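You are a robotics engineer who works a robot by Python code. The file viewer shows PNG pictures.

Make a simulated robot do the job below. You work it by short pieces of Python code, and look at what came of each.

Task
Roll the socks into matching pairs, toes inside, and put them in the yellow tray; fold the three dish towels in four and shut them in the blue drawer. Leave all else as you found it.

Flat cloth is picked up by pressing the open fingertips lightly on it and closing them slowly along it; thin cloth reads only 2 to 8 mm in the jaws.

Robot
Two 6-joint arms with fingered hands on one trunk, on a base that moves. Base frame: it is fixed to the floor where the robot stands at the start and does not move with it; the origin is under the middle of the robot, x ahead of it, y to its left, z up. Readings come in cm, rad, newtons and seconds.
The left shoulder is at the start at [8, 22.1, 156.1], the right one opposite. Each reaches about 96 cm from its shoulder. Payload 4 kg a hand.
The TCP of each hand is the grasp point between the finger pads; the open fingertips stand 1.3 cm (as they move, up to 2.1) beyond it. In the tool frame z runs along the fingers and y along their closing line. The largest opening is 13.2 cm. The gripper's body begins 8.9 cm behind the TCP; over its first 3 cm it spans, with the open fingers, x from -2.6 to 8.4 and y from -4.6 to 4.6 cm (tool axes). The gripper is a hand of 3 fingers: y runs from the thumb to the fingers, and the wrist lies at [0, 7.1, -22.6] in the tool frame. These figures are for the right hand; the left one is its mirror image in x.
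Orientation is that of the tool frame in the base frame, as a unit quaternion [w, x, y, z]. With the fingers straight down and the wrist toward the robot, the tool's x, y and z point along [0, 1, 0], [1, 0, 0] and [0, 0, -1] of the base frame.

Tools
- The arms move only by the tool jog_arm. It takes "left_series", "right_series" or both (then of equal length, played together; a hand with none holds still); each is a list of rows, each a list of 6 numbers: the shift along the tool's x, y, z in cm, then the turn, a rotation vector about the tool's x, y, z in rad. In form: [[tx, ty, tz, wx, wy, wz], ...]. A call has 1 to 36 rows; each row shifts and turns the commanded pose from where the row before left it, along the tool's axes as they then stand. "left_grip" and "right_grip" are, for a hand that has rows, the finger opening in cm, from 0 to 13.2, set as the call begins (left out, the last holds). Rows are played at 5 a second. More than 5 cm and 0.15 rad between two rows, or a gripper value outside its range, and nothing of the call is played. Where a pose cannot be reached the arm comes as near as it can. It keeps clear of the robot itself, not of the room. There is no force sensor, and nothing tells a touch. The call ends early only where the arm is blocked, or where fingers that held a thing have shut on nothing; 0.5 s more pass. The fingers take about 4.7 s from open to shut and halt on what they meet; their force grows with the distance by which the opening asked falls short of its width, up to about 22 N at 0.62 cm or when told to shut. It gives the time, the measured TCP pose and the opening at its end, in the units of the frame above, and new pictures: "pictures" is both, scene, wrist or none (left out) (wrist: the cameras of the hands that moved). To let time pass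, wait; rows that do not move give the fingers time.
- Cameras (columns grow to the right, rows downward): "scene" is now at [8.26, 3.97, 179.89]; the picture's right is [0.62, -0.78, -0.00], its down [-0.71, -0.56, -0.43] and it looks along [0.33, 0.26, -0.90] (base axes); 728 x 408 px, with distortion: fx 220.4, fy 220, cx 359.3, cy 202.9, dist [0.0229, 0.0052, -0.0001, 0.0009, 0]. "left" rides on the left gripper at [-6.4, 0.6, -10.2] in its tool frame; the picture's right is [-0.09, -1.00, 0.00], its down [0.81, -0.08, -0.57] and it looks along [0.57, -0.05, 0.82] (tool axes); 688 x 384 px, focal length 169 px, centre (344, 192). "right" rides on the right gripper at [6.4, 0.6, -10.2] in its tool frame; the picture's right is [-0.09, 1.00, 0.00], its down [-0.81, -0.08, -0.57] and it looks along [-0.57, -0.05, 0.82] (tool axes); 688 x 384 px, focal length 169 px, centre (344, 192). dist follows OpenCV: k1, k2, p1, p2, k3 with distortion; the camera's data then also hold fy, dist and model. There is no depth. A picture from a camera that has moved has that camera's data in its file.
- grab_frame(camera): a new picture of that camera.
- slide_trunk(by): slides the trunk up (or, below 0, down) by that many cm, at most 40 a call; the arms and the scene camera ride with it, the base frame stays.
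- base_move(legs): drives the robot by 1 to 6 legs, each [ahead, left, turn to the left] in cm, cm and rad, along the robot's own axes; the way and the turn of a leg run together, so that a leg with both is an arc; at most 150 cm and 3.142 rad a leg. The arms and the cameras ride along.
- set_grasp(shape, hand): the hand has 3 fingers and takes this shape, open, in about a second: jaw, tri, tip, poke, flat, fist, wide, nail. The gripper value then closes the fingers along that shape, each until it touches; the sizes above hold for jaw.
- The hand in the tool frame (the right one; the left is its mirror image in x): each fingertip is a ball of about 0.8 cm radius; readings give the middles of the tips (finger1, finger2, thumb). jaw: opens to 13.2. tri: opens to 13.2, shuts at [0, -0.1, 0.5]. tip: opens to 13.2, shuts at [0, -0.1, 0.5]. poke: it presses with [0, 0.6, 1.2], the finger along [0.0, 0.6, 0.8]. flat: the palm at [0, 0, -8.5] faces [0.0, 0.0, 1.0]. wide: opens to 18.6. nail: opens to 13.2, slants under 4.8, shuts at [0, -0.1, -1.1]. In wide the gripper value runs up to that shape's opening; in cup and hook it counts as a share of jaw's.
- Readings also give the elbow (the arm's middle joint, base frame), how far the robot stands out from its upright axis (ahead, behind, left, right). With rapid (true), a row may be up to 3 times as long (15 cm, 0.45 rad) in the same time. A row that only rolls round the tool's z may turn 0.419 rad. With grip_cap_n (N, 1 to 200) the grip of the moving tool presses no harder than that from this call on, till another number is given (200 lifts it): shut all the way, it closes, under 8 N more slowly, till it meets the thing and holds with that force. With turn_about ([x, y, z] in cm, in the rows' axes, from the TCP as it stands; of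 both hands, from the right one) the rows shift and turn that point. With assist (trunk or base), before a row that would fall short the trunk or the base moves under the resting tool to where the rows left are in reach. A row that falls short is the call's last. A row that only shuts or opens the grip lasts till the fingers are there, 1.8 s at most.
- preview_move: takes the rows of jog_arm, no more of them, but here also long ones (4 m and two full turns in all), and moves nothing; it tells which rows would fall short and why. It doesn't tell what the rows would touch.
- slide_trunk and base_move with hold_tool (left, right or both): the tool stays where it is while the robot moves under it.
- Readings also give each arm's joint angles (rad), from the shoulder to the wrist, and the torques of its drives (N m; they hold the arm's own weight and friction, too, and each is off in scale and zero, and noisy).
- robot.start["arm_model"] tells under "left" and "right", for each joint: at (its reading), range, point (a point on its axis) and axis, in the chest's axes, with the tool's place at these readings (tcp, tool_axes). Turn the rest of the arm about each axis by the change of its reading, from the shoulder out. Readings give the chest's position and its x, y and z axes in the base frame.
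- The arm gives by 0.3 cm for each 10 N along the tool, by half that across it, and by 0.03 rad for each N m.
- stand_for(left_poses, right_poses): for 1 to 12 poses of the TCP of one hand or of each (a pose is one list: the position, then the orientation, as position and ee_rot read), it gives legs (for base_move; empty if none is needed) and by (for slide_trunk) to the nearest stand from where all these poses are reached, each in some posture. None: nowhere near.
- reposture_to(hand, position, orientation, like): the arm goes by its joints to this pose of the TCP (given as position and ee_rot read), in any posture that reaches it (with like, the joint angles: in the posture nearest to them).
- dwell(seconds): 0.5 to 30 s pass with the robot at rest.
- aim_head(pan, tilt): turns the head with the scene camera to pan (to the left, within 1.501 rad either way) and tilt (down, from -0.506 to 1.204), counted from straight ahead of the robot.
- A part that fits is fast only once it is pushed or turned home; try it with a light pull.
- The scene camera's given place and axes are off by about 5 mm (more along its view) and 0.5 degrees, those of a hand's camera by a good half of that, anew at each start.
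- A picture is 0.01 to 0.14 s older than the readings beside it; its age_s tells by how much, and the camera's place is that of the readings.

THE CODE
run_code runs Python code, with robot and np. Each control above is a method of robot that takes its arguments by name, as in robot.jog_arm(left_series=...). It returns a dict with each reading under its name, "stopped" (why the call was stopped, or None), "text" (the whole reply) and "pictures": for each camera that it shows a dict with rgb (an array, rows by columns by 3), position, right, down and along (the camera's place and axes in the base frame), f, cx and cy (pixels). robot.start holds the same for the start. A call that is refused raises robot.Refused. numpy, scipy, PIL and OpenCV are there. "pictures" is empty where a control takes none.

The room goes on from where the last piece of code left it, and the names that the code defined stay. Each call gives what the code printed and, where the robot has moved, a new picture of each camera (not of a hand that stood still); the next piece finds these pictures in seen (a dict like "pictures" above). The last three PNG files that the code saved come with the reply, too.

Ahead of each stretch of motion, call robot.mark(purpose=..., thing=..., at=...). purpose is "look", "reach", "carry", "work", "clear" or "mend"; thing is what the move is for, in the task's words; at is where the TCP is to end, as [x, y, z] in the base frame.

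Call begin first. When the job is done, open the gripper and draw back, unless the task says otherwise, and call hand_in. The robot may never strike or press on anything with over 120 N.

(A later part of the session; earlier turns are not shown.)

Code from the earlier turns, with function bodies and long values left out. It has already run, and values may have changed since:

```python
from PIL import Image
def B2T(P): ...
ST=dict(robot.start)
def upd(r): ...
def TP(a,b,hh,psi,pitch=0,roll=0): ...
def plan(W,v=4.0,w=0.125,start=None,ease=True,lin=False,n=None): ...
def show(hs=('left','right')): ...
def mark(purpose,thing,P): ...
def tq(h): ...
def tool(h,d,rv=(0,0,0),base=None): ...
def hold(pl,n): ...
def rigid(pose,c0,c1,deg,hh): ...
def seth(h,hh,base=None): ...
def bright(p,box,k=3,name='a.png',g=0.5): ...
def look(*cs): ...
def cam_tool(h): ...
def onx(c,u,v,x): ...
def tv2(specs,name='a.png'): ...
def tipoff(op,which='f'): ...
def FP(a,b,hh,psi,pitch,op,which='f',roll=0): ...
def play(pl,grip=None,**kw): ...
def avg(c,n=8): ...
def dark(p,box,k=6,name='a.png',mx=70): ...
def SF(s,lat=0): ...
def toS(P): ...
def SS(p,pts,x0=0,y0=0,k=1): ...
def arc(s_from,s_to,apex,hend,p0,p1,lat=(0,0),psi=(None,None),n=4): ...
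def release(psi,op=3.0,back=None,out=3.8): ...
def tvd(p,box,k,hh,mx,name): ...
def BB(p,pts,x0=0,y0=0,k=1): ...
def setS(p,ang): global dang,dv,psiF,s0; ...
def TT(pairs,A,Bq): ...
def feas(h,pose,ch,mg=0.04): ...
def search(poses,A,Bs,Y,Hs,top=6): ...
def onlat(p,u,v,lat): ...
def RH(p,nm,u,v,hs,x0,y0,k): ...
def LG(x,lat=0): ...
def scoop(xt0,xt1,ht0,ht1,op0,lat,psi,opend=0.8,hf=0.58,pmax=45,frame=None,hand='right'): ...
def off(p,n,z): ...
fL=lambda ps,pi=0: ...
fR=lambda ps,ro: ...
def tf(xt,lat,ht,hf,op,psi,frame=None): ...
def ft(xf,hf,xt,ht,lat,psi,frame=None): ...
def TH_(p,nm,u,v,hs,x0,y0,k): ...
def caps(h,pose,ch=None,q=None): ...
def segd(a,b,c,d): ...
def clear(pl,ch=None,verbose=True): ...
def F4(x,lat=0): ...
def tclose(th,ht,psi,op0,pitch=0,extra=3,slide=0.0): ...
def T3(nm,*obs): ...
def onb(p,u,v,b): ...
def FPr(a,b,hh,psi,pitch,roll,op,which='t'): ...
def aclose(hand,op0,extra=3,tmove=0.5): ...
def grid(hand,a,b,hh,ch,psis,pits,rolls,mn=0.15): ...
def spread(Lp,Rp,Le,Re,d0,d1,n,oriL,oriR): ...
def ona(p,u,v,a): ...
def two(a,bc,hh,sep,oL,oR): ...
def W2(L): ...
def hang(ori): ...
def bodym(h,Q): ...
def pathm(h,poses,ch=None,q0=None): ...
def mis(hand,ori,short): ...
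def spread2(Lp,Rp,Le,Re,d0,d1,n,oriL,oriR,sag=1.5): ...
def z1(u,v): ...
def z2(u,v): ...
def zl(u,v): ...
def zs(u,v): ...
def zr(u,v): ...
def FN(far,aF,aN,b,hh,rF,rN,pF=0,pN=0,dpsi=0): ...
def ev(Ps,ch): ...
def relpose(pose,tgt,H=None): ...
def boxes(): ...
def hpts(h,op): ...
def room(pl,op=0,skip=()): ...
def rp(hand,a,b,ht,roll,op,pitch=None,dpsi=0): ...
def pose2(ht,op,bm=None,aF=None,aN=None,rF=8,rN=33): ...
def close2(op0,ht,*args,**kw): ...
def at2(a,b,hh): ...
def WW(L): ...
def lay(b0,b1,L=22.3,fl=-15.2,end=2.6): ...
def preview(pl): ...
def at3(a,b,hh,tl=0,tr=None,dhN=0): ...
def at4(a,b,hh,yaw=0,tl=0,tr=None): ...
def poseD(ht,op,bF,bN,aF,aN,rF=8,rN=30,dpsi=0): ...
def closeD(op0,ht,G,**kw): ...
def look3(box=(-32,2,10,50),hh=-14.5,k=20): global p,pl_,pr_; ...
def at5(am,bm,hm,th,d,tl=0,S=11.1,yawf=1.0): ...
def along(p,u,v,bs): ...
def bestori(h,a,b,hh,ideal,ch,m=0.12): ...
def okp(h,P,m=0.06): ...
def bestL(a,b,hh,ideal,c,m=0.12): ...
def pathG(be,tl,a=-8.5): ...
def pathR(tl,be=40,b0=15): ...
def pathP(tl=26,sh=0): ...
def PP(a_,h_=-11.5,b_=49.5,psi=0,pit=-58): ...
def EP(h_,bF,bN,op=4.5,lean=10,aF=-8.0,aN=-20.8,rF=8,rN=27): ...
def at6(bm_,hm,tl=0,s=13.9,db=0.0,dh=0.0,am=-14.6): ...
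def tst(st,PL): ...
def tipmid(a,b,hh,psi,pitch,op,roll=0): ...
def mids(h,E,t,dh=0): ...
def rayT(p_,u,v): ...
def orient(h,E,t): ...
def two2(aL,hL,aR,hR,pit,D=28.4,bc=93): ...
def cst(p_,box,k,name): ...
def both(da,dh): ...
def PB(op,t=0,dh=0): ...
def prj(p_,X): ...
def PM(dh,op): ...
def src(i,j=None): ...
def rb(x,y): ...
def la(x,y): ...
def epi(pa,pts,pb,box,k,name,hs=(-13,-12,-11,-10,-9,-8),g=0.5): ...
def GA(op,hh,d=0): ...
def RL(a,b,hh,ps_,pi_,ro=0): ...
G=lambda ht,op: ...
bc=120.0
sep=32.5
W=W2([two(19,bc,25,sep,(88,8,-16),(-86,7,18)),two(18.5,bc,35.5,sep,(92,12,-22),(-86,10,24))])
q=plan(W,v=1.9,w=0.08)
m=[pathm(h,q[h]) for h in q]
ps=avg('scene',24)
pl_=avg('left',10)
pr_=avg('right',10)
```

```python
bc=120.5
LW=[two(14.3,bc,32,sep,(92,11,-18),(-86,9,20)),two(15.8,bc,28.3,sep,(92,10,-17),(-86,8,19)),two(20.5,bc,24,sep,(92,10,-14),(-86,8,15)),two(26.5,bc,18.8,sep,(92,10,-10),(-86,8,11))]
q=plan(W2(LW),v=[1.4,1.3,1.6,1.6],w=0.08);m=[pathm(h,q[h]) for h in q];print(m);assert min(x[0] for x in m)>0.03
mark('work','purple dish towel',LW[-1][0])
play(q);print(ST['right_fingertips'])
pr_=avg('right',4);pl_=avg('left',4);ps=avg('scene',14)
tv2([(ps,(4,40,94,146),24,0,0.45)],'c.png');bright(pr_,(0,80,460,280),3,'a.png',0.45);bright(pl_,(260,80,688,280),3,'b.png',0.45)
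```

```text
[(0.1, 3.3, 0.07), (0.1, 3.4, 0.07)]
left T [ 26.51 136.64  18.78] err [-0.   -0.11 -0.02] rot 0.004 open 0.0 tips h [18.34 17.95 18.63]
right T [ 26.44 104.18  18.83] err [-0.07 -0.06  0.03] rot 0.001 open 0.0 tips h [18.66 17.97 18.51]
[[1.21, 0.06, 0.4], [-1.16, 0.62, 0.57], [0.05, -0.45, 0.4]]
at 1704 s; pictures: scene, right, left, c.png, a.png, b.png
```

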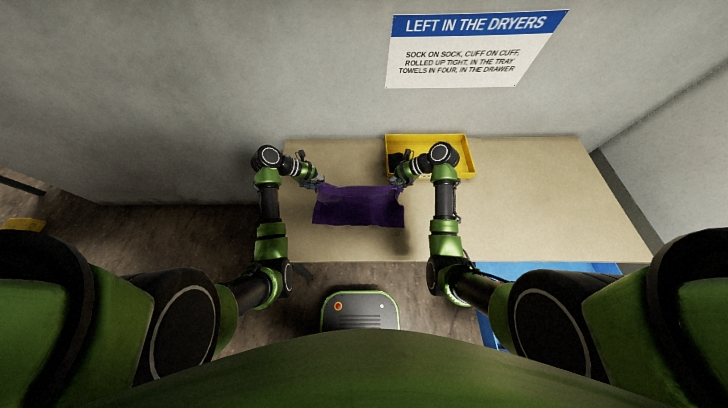

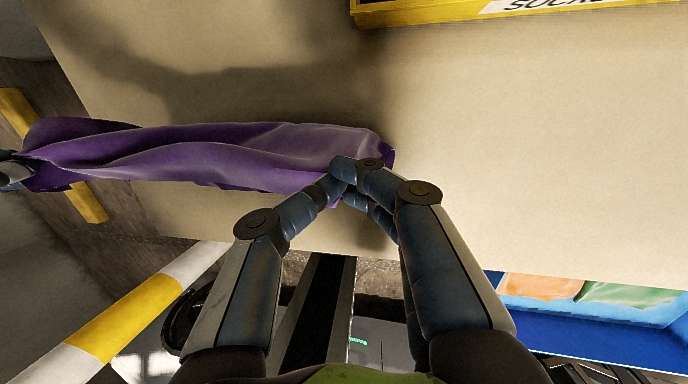

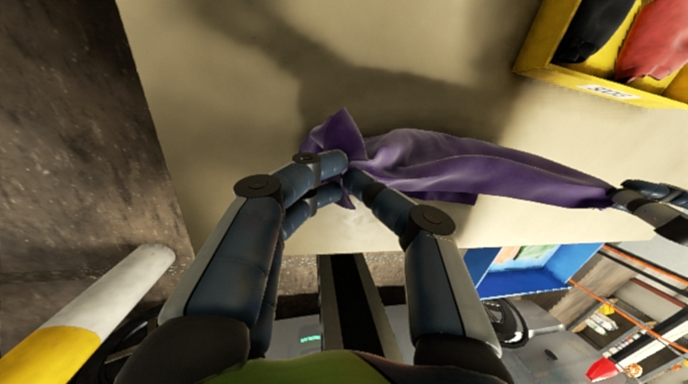

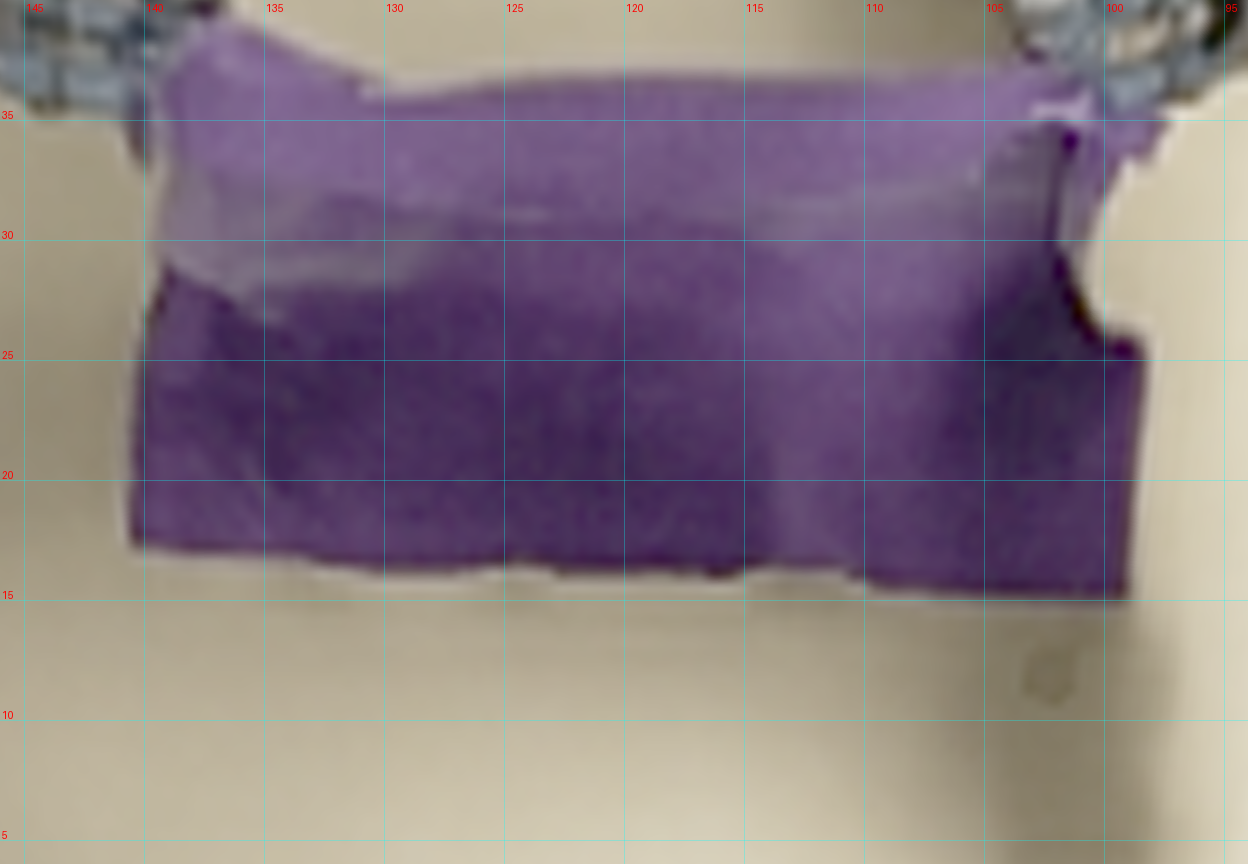

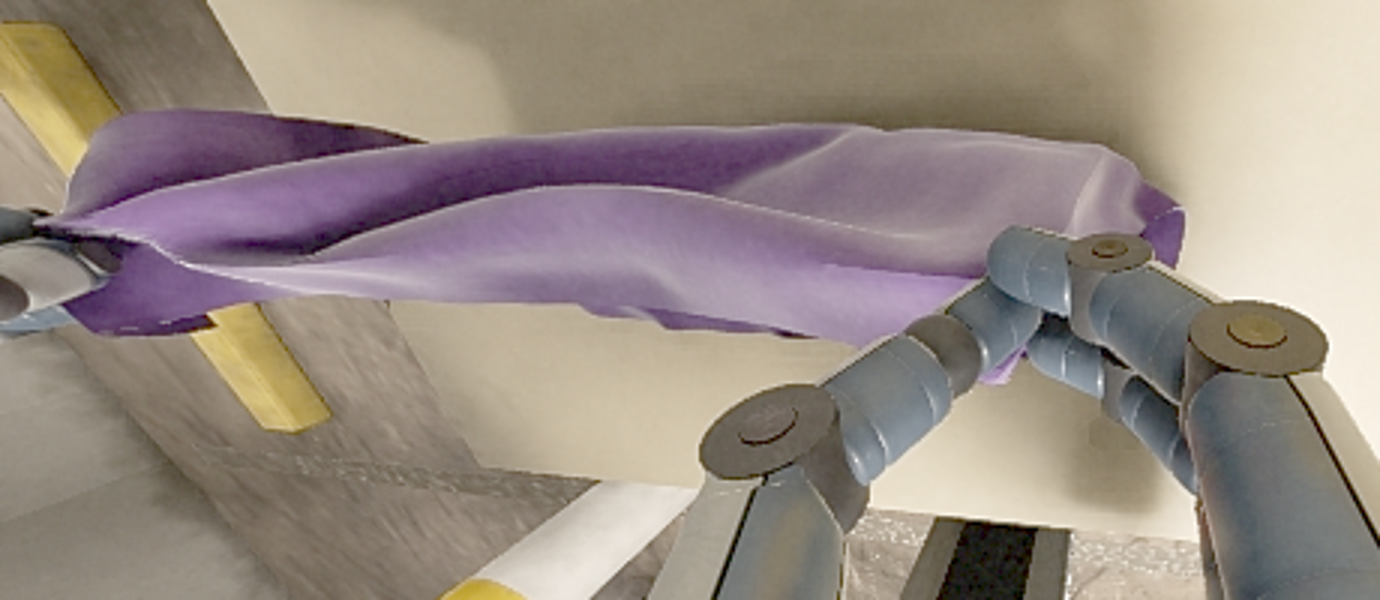

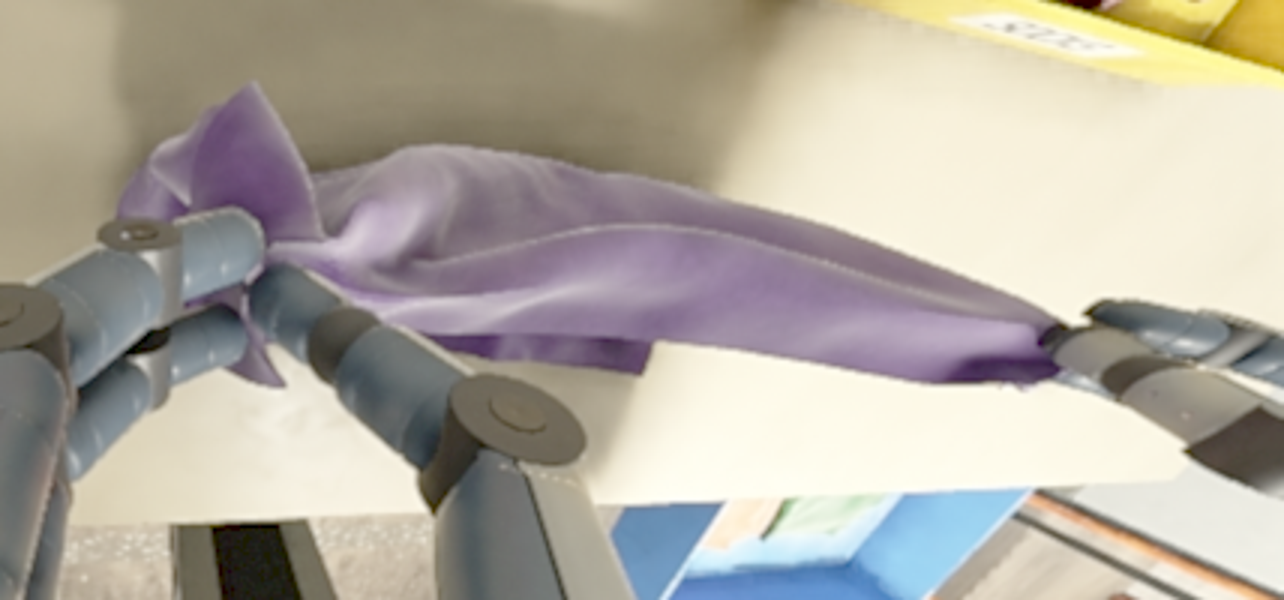

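```python
hL,hR=17.0,15.3
def FB(d,hh,r,bc_=None,s=None):
    b_=119.9-0.05*d if bc_ is None else bc_;s=s or sep
    return TP(hL+d,b_+s/2,hh,89,10,-r),TP(hR+d,b_-s/2,hh,-89,8,r+2)
LW=[FB(14.5,15.8,8),FB(19,12.8,9)]
LW2=[FB(14.5,13.1,11),FB(9.8,10.8,14),FB(6.4,7.0,16)]
q=plan(W2(LW),v=1.7);q2=plan(W2(LW2),v=1.6,start={h:q[h][-1] for h in q})
full={h:q[h]+q2[h] for h in q};m=[pathm(h,full[h]) for h in full];print(m);assert min(x[0] for x in m)>0.05
mark('work','purple dish towel',FB(2.7,2.6,18)[0])
play(full);print(ST['right_fingertips'])
pr_=avg('right',5);pl_=avg('left',5);ps=avg('scene',14)
tv2([(ps,(8,40,94,146),24,0,0.45)],'c.png');tv2([(pl_,(12,38,120,146),26,0.3,0.45),(pr_,(12,38,94,120),26,0.3,0.45)],'a.png')
```

```text
[(0.31, 7.2, 0.09), (0.29, 4.7, 0.09)]
left T [ 23.45 135.73   6.98] err [ 0.04 -0.1  -0.02] rot 0.006 open 0.0 tips h [6.67 6.05 6.84]
right T [ 21.72 103.28   7.03] err [ 0.02 -0.06  0.03] rot 0.003 open 0.0 tips h [7.01 6.05 6.73]
[[1.21, 0.06, 0.4], [-1.16, 0.62, 0.57], [0.05, -0.45, 0.4]]
at 1708 s; pictures: scene, right, left, c.png, a.png
```

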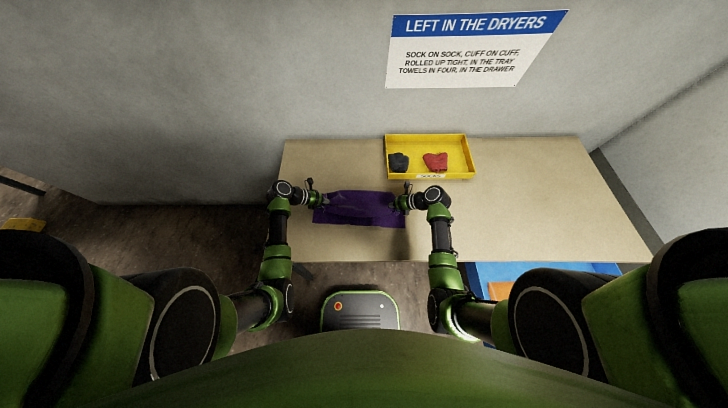

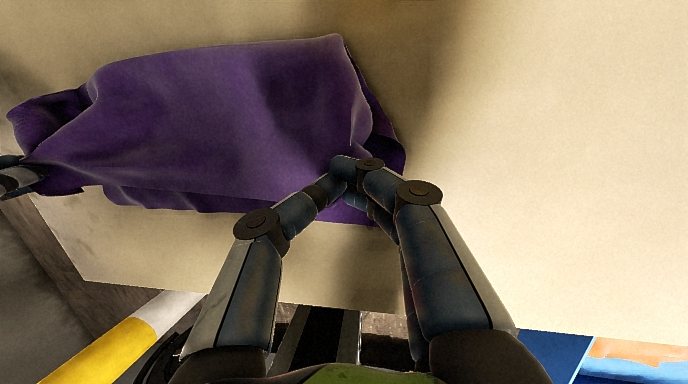

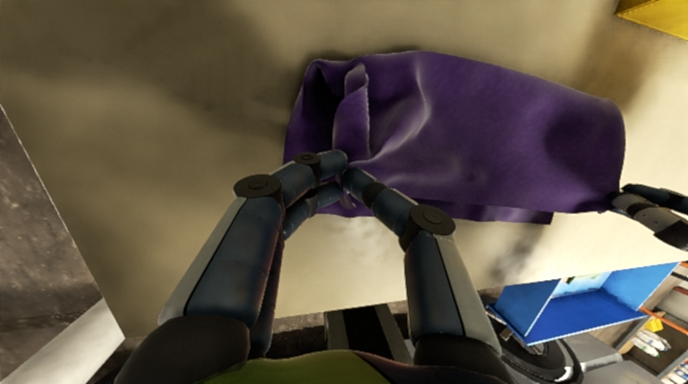

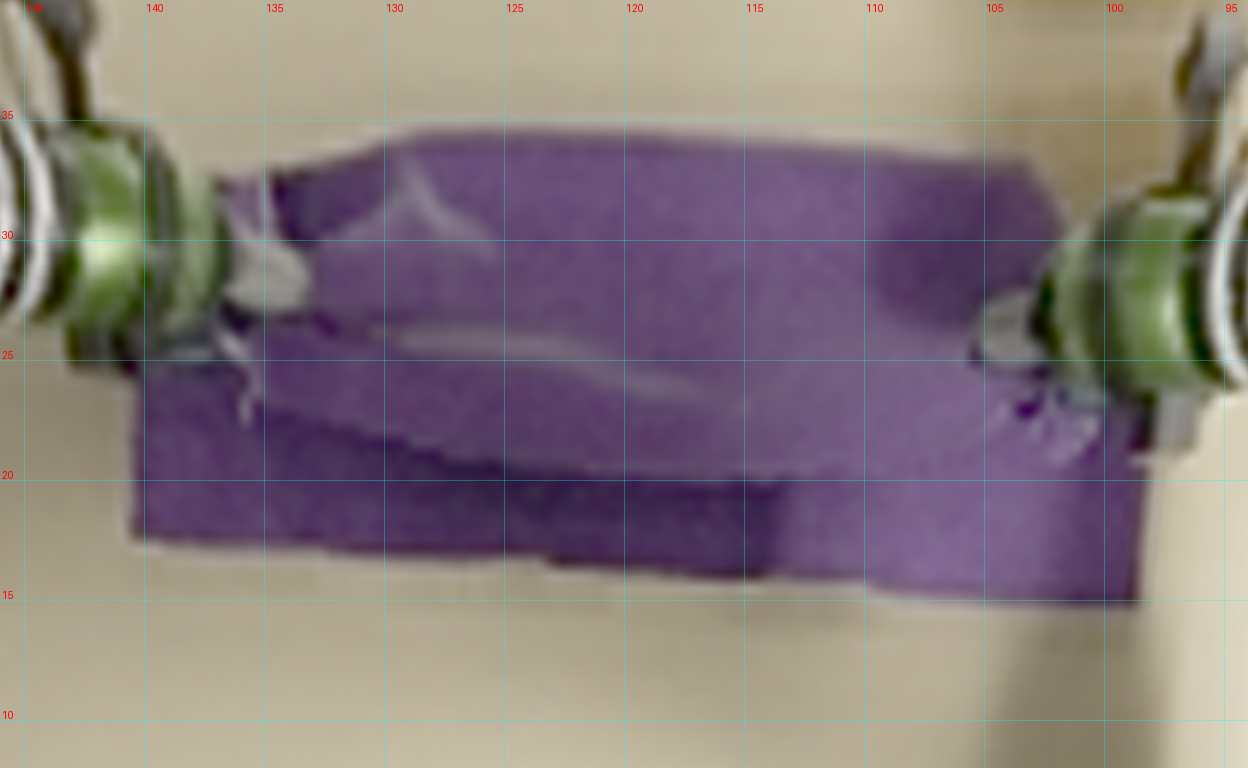

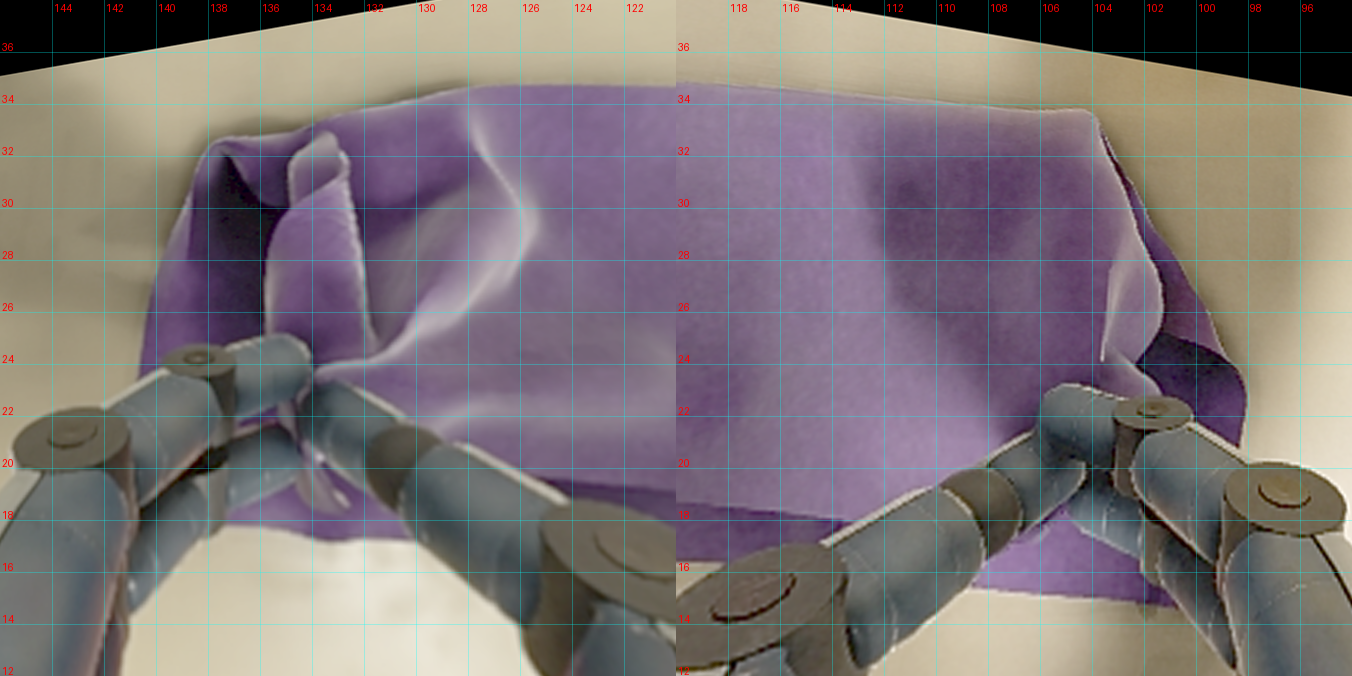

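```python
show()
pr=avg('right',6);ps=avg('scene',10);pl_=avg('left',6)
Image.fromarray(np.hstack([pl_['rgb'],pr['rgb']])).save('a.png')
Image.fromarray(ps['rgb']).resize((1456,816)).save('b.png')
tv2([(ps,(8,45,92,148),20,0.3,0.5)],'c.png')
```

```text
left T [ 23.45 135.73   6.98] err [ 0.04 -0.1  -0.02] rot 0.006 open 0.0 tips h [6.67 6.05 6.84]
right T [ 21.72 103.28   7.03] err [ 0.02 -0.06  0.03] rot 0.003 open 0.0 tips h [7.01 6.05 6.73]
at 1708 s; pictures: a.png, b.png, c.png
```

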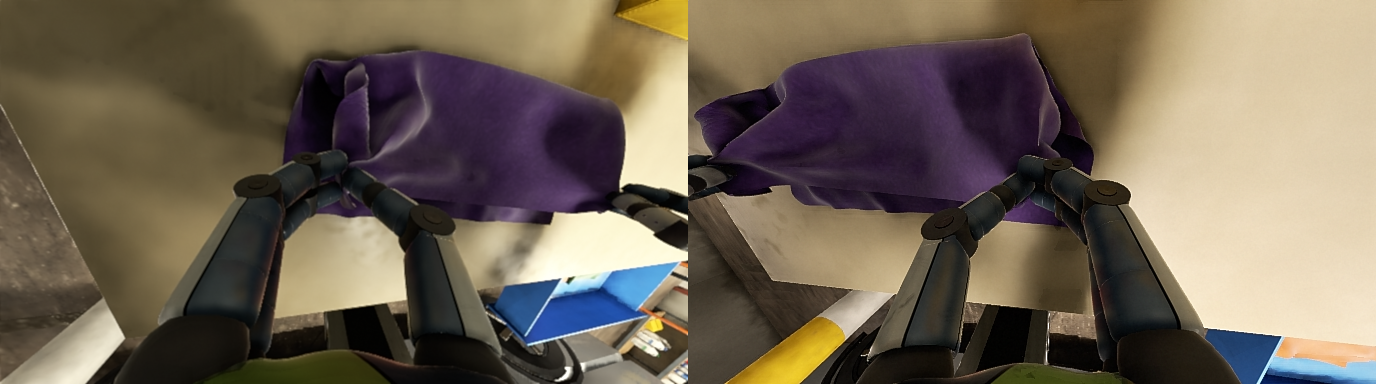

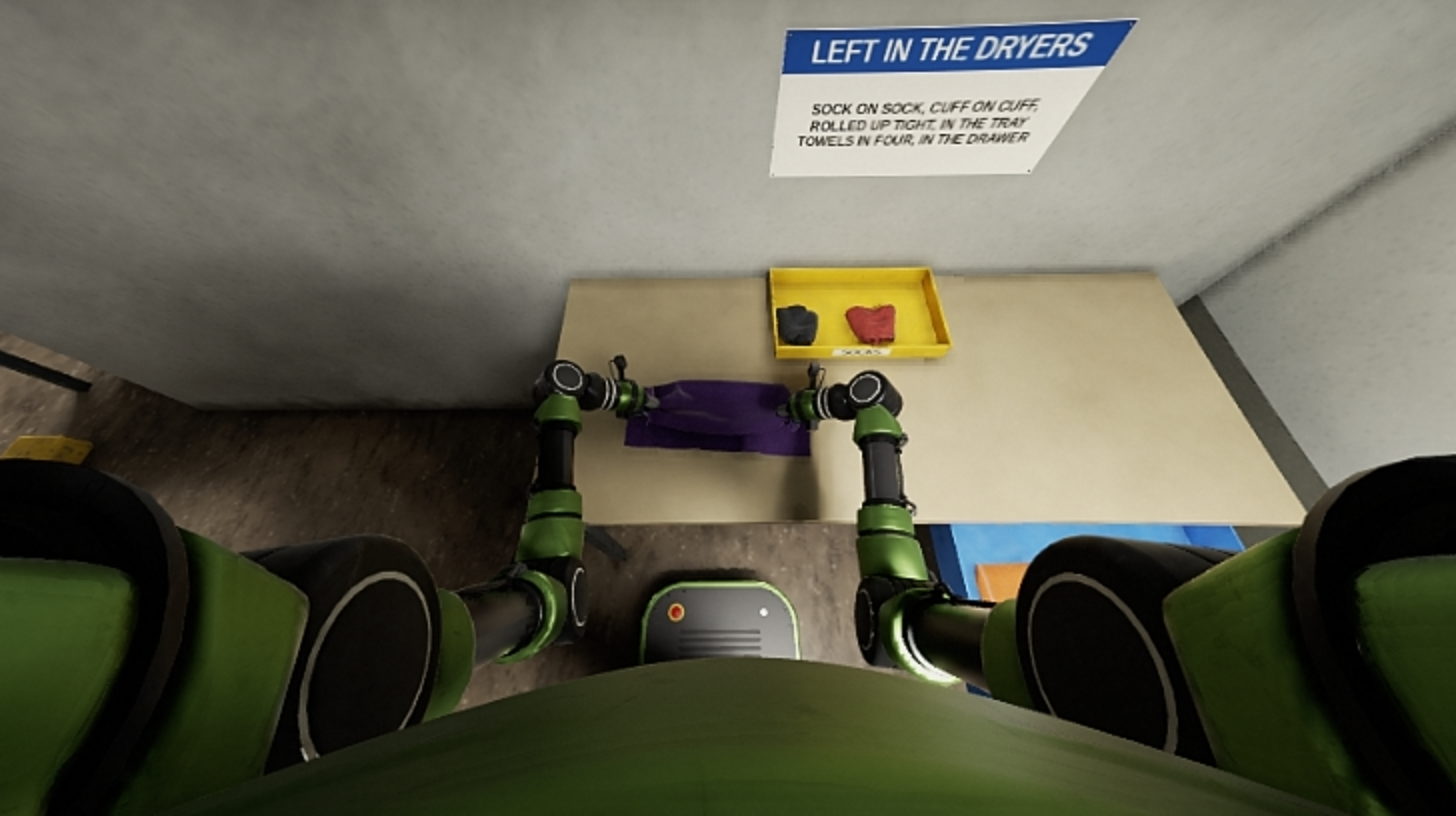

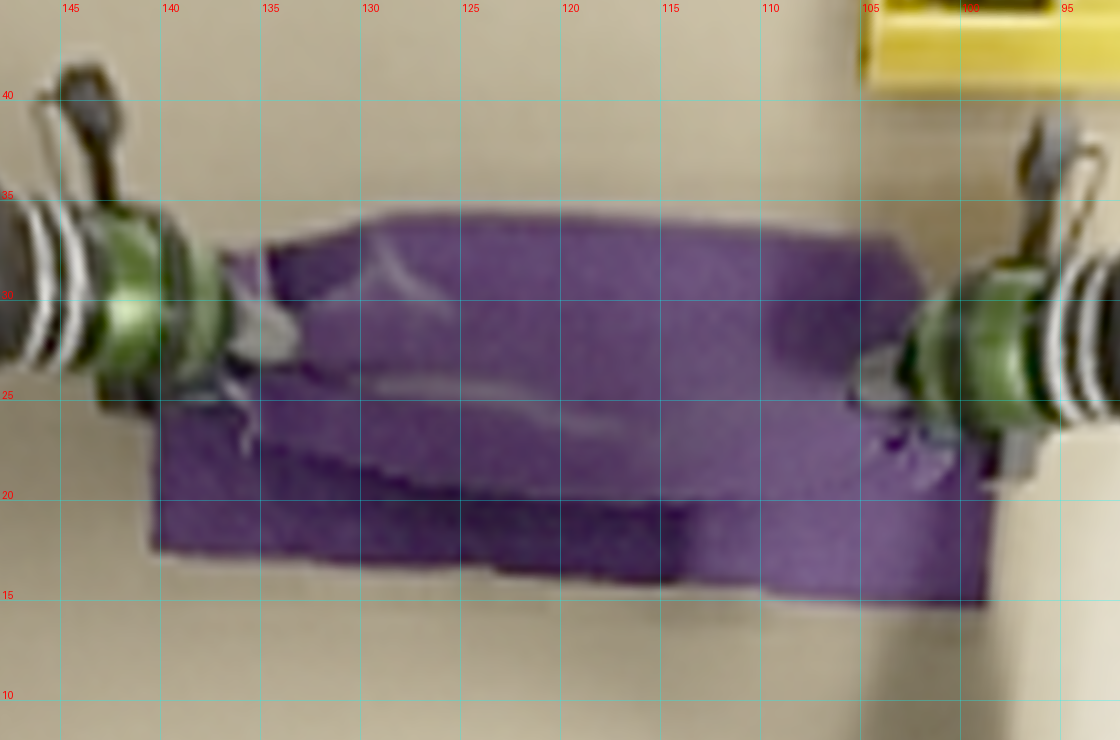

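```python
bright(pl_,(250,30,450,240),5,'a.png',0.5)
bright(pr,(270,20,430,240),5,'b.png',0.5)
bright(pl_,(500,70,688,240),5,'c.png',0.5)
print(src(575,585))
```

```text
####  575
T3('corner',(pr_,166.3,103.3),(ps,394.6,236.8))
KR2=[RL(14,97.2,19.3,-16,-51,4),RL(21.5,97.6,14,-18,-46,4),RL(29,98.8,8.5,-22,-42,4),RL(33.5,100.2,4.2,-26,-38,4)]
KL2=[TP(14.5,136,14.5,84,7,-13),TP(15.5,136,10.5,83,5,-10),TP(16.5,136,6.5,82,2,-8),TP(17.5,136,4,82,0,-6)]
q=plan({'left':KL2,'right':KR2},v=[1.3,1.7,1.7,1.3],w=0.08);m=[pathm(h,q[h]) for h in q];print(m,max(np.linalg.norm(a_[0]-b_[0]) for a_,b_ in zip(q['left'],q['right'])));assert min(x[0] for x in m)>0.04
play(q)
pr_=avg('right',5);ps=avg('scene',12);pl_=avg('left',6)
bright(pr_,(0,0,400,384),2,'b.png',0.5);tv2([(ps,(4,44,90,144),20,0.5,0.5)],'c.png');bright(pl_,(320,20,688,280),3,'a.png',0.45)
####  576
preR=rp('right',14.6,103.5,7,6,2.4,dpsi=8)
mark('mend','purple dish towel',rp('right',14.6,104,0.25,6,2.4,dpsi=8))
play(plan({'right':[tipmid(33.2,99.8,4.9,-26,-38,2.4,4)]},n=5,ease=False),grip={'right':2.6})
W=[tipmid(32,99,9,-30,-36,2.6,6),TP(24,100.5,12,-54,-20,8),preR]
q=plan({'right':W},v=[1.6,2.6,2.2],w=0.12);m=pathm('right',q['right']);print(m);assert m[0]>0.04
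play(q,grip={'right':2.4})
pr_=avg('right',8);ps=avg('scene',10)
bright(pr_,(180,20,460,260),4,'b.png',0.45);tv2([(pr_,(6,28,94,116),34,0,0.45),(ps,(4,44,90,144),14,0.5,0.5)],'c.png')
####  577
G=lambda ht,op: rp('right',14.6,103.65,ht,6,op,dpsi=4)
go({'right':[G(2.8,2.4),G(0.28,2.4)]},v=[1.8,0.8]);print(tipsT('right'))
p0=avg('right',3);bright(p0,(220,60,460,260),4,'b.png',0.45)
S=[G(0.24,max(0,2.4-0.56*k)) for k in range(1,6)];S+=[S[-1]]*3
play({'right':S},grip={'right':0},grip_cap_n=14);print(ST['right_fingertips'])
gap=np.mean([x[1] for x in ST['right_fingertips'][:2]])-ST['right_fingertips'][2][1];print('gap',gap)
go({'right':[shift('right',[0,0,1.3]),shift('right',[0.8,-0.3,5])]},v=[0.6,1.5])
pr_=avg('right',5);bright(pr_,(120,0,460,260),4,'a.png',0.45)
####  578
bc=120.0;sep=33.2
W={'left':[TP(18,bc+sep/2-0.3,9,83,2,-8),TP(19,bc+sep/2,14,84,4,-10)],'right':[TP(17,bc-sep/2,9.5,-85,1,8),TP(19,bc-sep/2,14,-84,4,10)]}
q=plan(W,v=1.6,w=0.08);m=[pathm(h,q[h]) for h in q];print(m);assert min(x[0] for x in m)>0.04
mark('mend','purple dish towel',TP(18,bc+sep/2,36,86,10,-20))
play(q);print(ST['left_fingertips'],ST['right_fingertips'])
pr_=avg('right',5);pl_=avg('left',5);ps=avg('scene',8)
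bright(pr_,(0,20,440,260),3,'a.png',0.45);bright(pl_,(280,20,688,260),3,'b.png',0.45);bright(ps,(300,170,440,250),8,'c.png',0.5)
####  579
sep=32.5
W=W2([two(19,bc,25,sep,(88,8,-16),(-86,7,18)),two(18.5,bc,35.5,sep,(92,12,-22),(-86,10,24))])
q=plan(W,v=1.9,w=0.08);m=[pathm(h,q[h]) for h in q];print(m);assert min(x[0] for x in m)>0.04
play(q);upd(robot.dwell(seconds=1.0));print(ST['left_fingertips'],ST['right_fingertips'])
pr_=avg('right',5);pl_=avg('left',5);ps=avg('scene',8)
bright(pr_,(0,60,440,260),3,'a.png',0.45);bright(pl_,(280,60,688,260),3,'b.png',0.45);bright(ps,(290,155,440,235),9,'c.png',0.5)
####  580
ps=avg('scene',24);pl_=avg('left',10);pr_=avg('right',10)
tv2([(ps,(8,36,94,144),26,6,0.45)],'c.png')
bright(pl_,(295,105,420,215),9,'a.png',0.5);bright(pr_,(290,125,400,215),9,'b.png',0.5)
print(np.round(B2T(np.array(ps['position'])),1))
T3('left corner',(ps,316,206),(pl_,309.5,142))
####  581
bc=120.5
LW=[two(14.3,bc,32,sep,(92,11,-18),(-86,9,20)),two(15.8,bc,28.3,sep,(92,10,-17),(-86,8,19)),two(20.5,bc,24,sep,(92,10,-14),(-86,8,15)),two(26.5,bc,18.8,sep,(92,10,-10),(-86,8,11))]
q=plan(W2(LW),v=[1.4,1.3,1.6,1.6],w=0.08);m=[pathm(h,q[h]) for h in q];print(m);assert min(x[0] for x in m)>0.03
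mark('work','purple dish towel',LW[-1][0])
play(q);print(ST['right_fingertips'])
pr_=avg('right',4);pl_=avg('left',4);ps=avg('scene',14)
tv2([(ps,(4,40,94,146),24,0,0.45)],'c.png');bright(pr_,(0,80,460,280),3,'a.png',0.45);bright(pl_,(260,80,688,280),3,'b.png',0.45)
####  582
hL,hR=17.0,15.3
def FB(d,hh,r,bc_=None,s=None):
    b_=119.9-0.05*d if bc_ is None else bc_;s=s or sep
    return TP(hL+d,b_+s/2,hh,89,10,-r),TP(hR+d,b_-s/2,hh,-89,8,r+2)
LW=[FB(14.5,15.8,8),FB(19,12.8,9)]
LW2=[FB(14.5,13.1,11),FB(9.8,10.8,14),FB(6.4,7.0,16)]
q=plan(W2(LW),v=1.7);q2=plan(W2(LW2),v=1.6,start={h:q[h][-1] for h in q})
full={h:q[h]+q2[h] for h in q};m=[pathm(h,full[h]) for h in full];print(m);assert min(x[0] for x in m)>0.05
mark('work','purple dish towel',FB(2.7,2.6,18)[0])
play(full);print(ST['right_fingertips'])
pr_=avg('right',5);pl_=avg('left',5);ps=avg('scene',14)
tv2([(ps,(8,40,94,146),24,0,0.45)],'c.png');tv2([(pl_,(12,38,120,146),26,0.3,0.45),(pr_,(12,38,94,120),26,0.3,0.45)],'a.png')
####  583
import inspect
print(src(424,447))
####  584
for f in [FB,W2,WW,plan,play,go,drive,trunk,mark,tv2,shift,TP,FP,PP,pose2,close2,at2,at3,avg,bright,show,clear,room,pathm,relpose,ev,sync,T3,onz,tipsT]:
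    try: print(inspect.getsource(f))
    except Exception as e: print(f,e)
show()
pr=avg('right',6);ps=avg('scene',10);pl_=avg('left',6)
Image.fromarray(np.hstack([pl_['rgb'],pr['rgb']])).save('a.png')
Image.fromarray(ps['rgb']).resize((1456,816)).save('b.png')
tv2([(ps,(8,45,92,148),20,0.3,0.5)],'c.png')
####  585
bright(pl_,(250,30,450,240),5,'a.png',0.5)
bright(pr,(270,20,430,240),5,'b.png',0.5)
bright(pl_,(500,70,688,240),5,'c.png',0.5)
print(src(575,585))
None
at 1708 s; pictures: a.png, b.png, c.png
```

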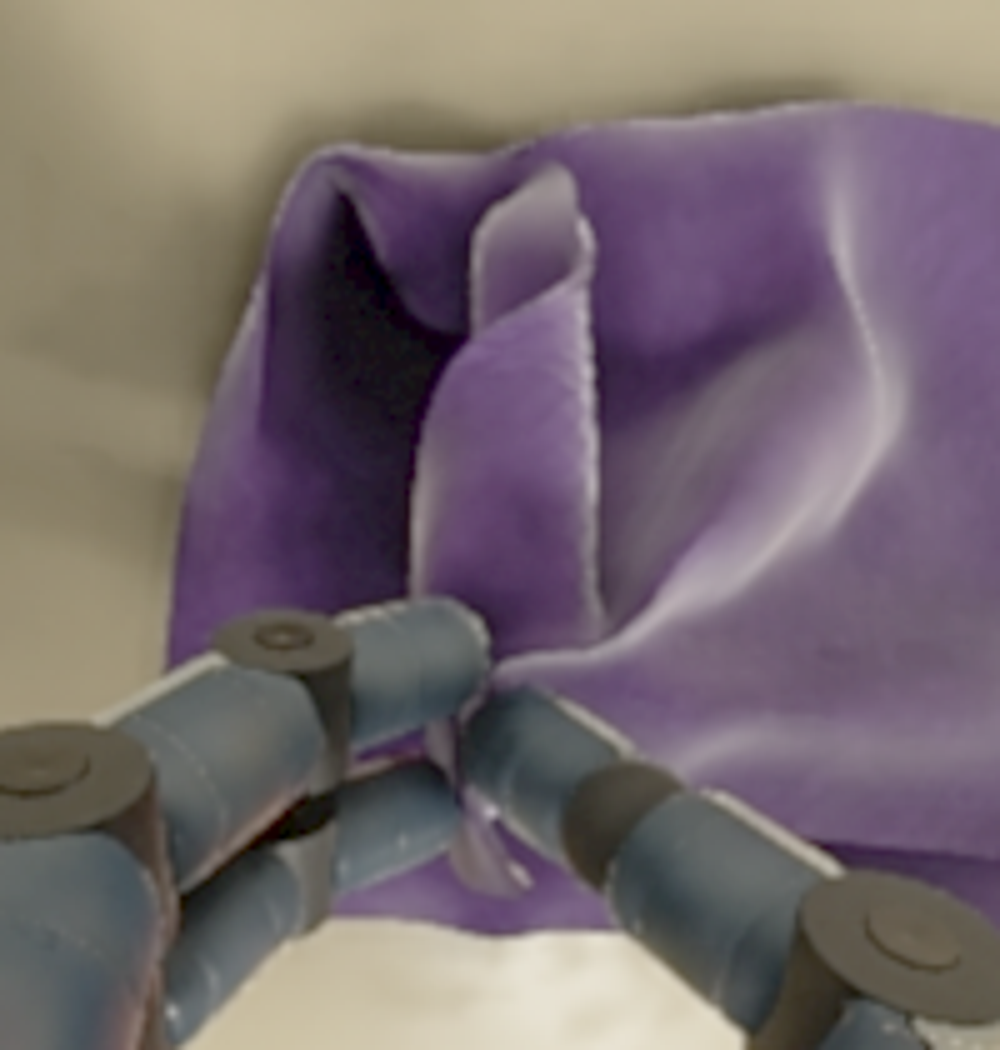

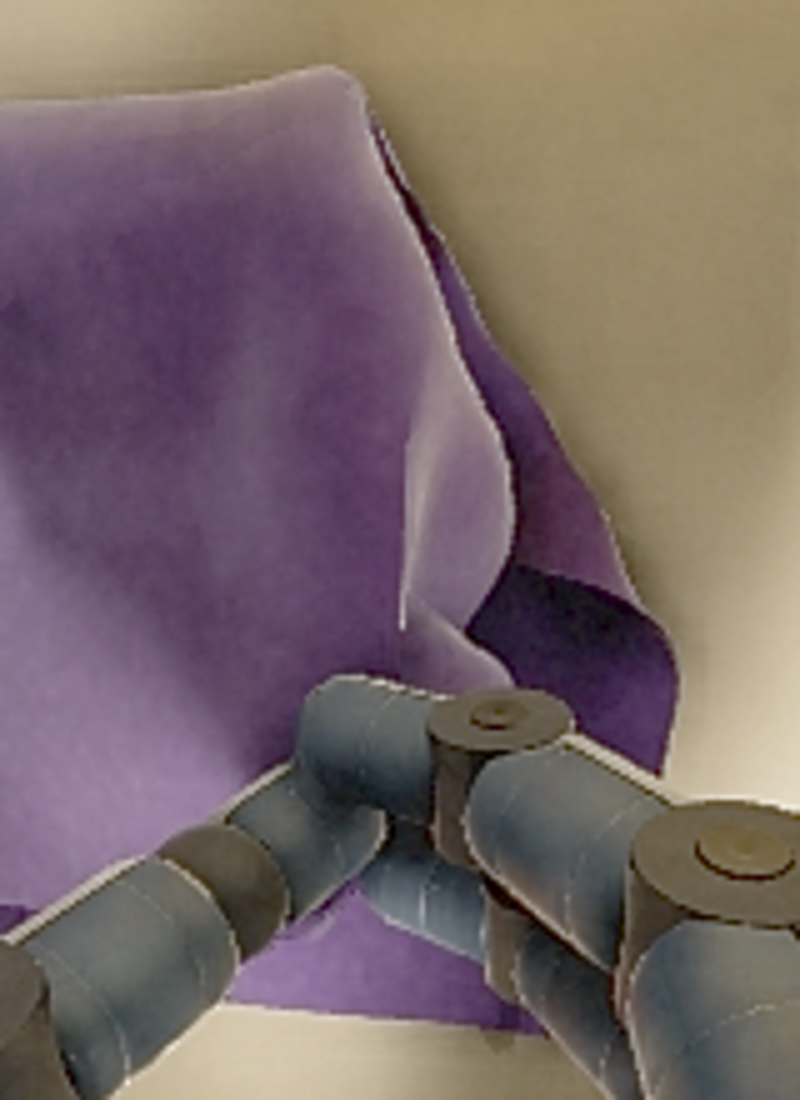

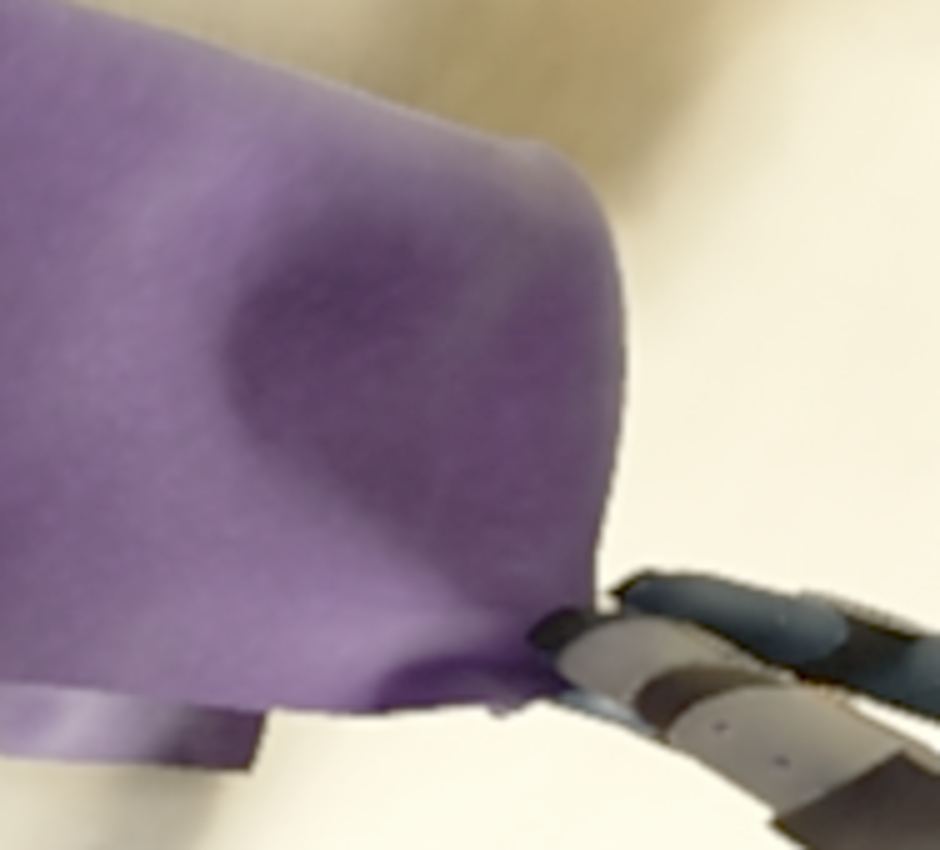

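```python
LW=[FB(3.8,4.8,17),FB(2.6,2.8,18)]
q=plan(W2(LW),v=1.0);m=[pathm(h,q[h]) for h in q];print(m);assert min(x[0] for x in m)>0.04
mark('work','purple dish towel',LW[-1][0])
play(q);print(ST['right_fingertips'],ST['left_fingertips'])
pr_=avg('right',5);pl_=avg('left',5);ps=avg('scene',14)
tv2([(ps,(8,40,94,146),24,0,0.45)],'c.png');tv2([(pl_,(12,38,120,146),26,0.3,0.45),(pr_,(12,38,94,120),26,0.3,0.45)],'a.png')
Image.fromarray((255*(np.hstack([pl_['rgb'],pr_['rgb']])/255.)**0.55).astype(np.uint8)).save('b.png')
```

```text
[(0.55, 3.6, 0.03), (0.6, 3.2, 0.03)]
left T [ 19.65 135.94   2.81] err [ 0.04 -0.09  0.01] rot 0.005 open 0.0 tips h [2.54 1.85 2.67]
right T [ 17.92 103.44   2.85] err [ 0.01 -0.08  0.05] rot 0.004 open 0.0 tips h [2.88 1.84 2.56]
[[1.21, 0.06, 0.4], [-1.16, 0.62, 0.57], [0.05, -0.45, 0.4]] [[-1.16, 0.6, 0.55], [1.17, 0.66, 0.53], [0.01, -0.8, 0.29]]
at 1710 s; pictures: scene, right, left, c.png, a.png, b.png
```

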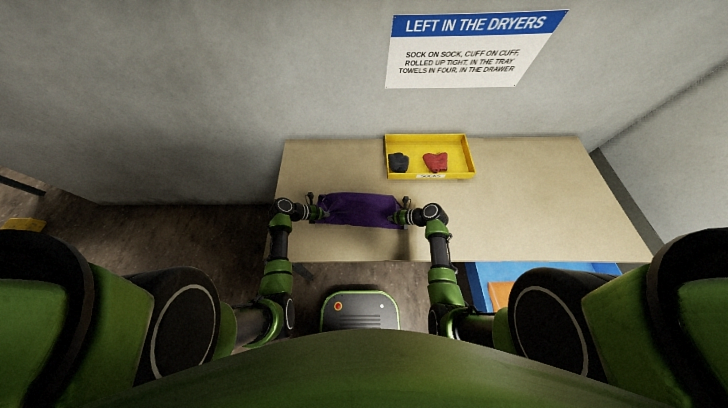

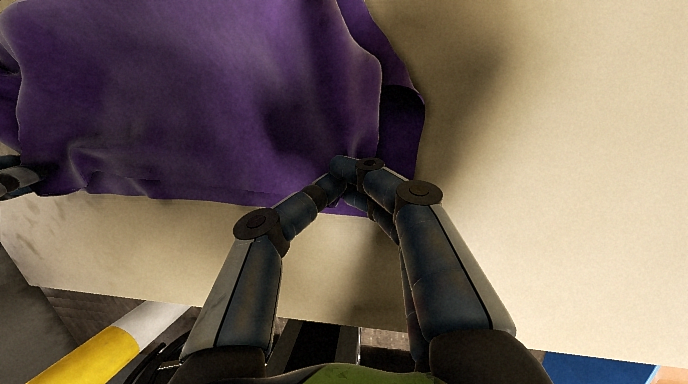

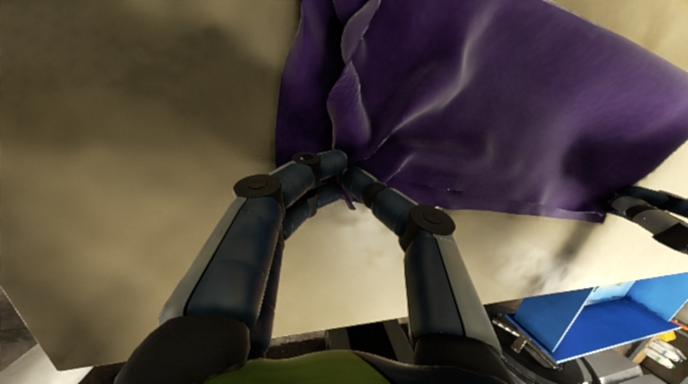

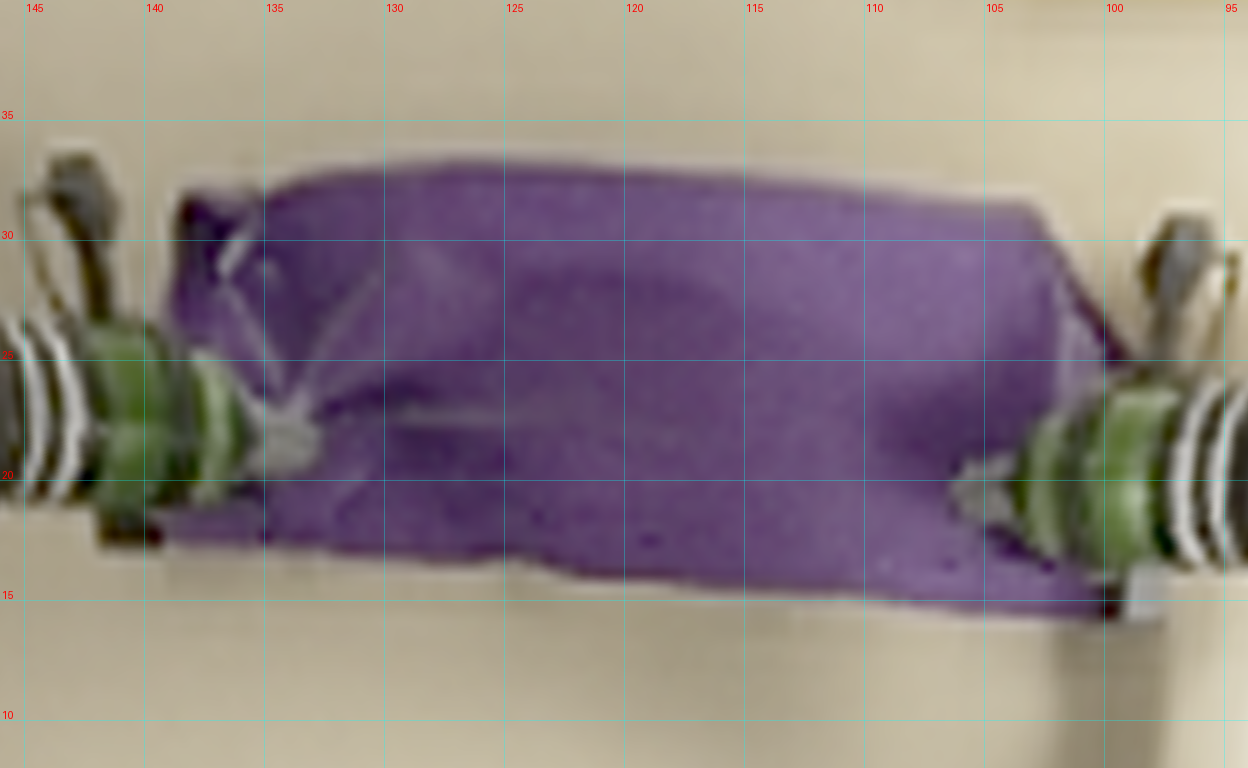

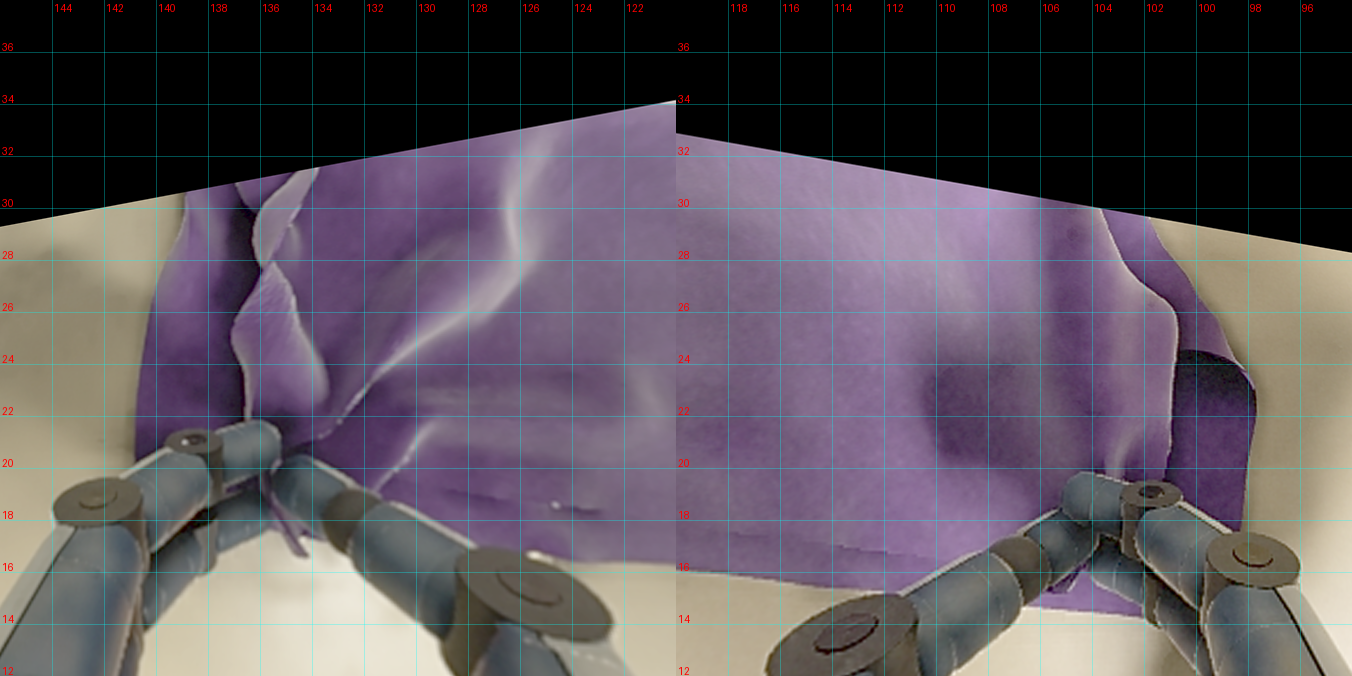

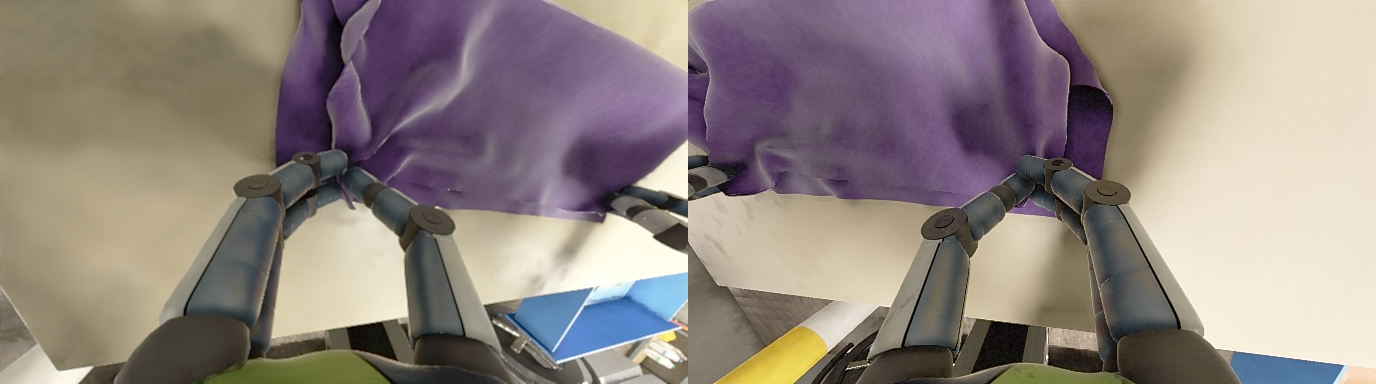

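```python
LW=[(TP(19.0,138.0,2.4,89,12,-18),TP(17.3,102.6,2.4,-89,10,20))]
q=plan(W2(LW),v=0.5);m=[pathm(h,q[h]) for h in q];print(m);assert min(x[0] for x in m)>0.04
mark('work','purple dish towel',LW[-1][0])
play(q);print(ST['right_fingertips'],ST['left_fingertips'])
pr_=avg('right',5);pl_=avg('left',5);ps=avg('scene',14)
tv2([(ps,(8,40,94,146),24,0,0.45)],'c.png');tv2([(pl_,(12,38,120,146),26,0.3,0.45),(pr_,(12,38,94,120),26,0.3,0.45)],'a.png')
Image.fromarray((255*(np.hstack([pl_['rgb'],pr_['rgb']])/255.)**0.55).astype(np.uint8)).save('b.png')
```

```text
[(0.57, 3.7, 0.02), (0.66, 3.1, 0.01)]
left T [ 19.06 137.86   2.39] err [ 0.04 -0.15 -0.01] rot 0.009 open 0.0 tips h [2.08 1.41 2.28]
right T [ 17.34 102.62   2.43] err [0.04 0.02 0.03] rot 0.008 open 0.0 tips h [2.45 1.41 2.15]
[[1.21, 0.06, 0.4], [-1.16, 0.62, 0.57], [0.05, -0.45, 0.4]] [[-1.16, 0.47, 0.6], [1.17, 0.66, 0.53], [0.01, -0.8, 0.29]]
at 1712 s; pictures: scene, right, left, c.png, a.png, b.png
```

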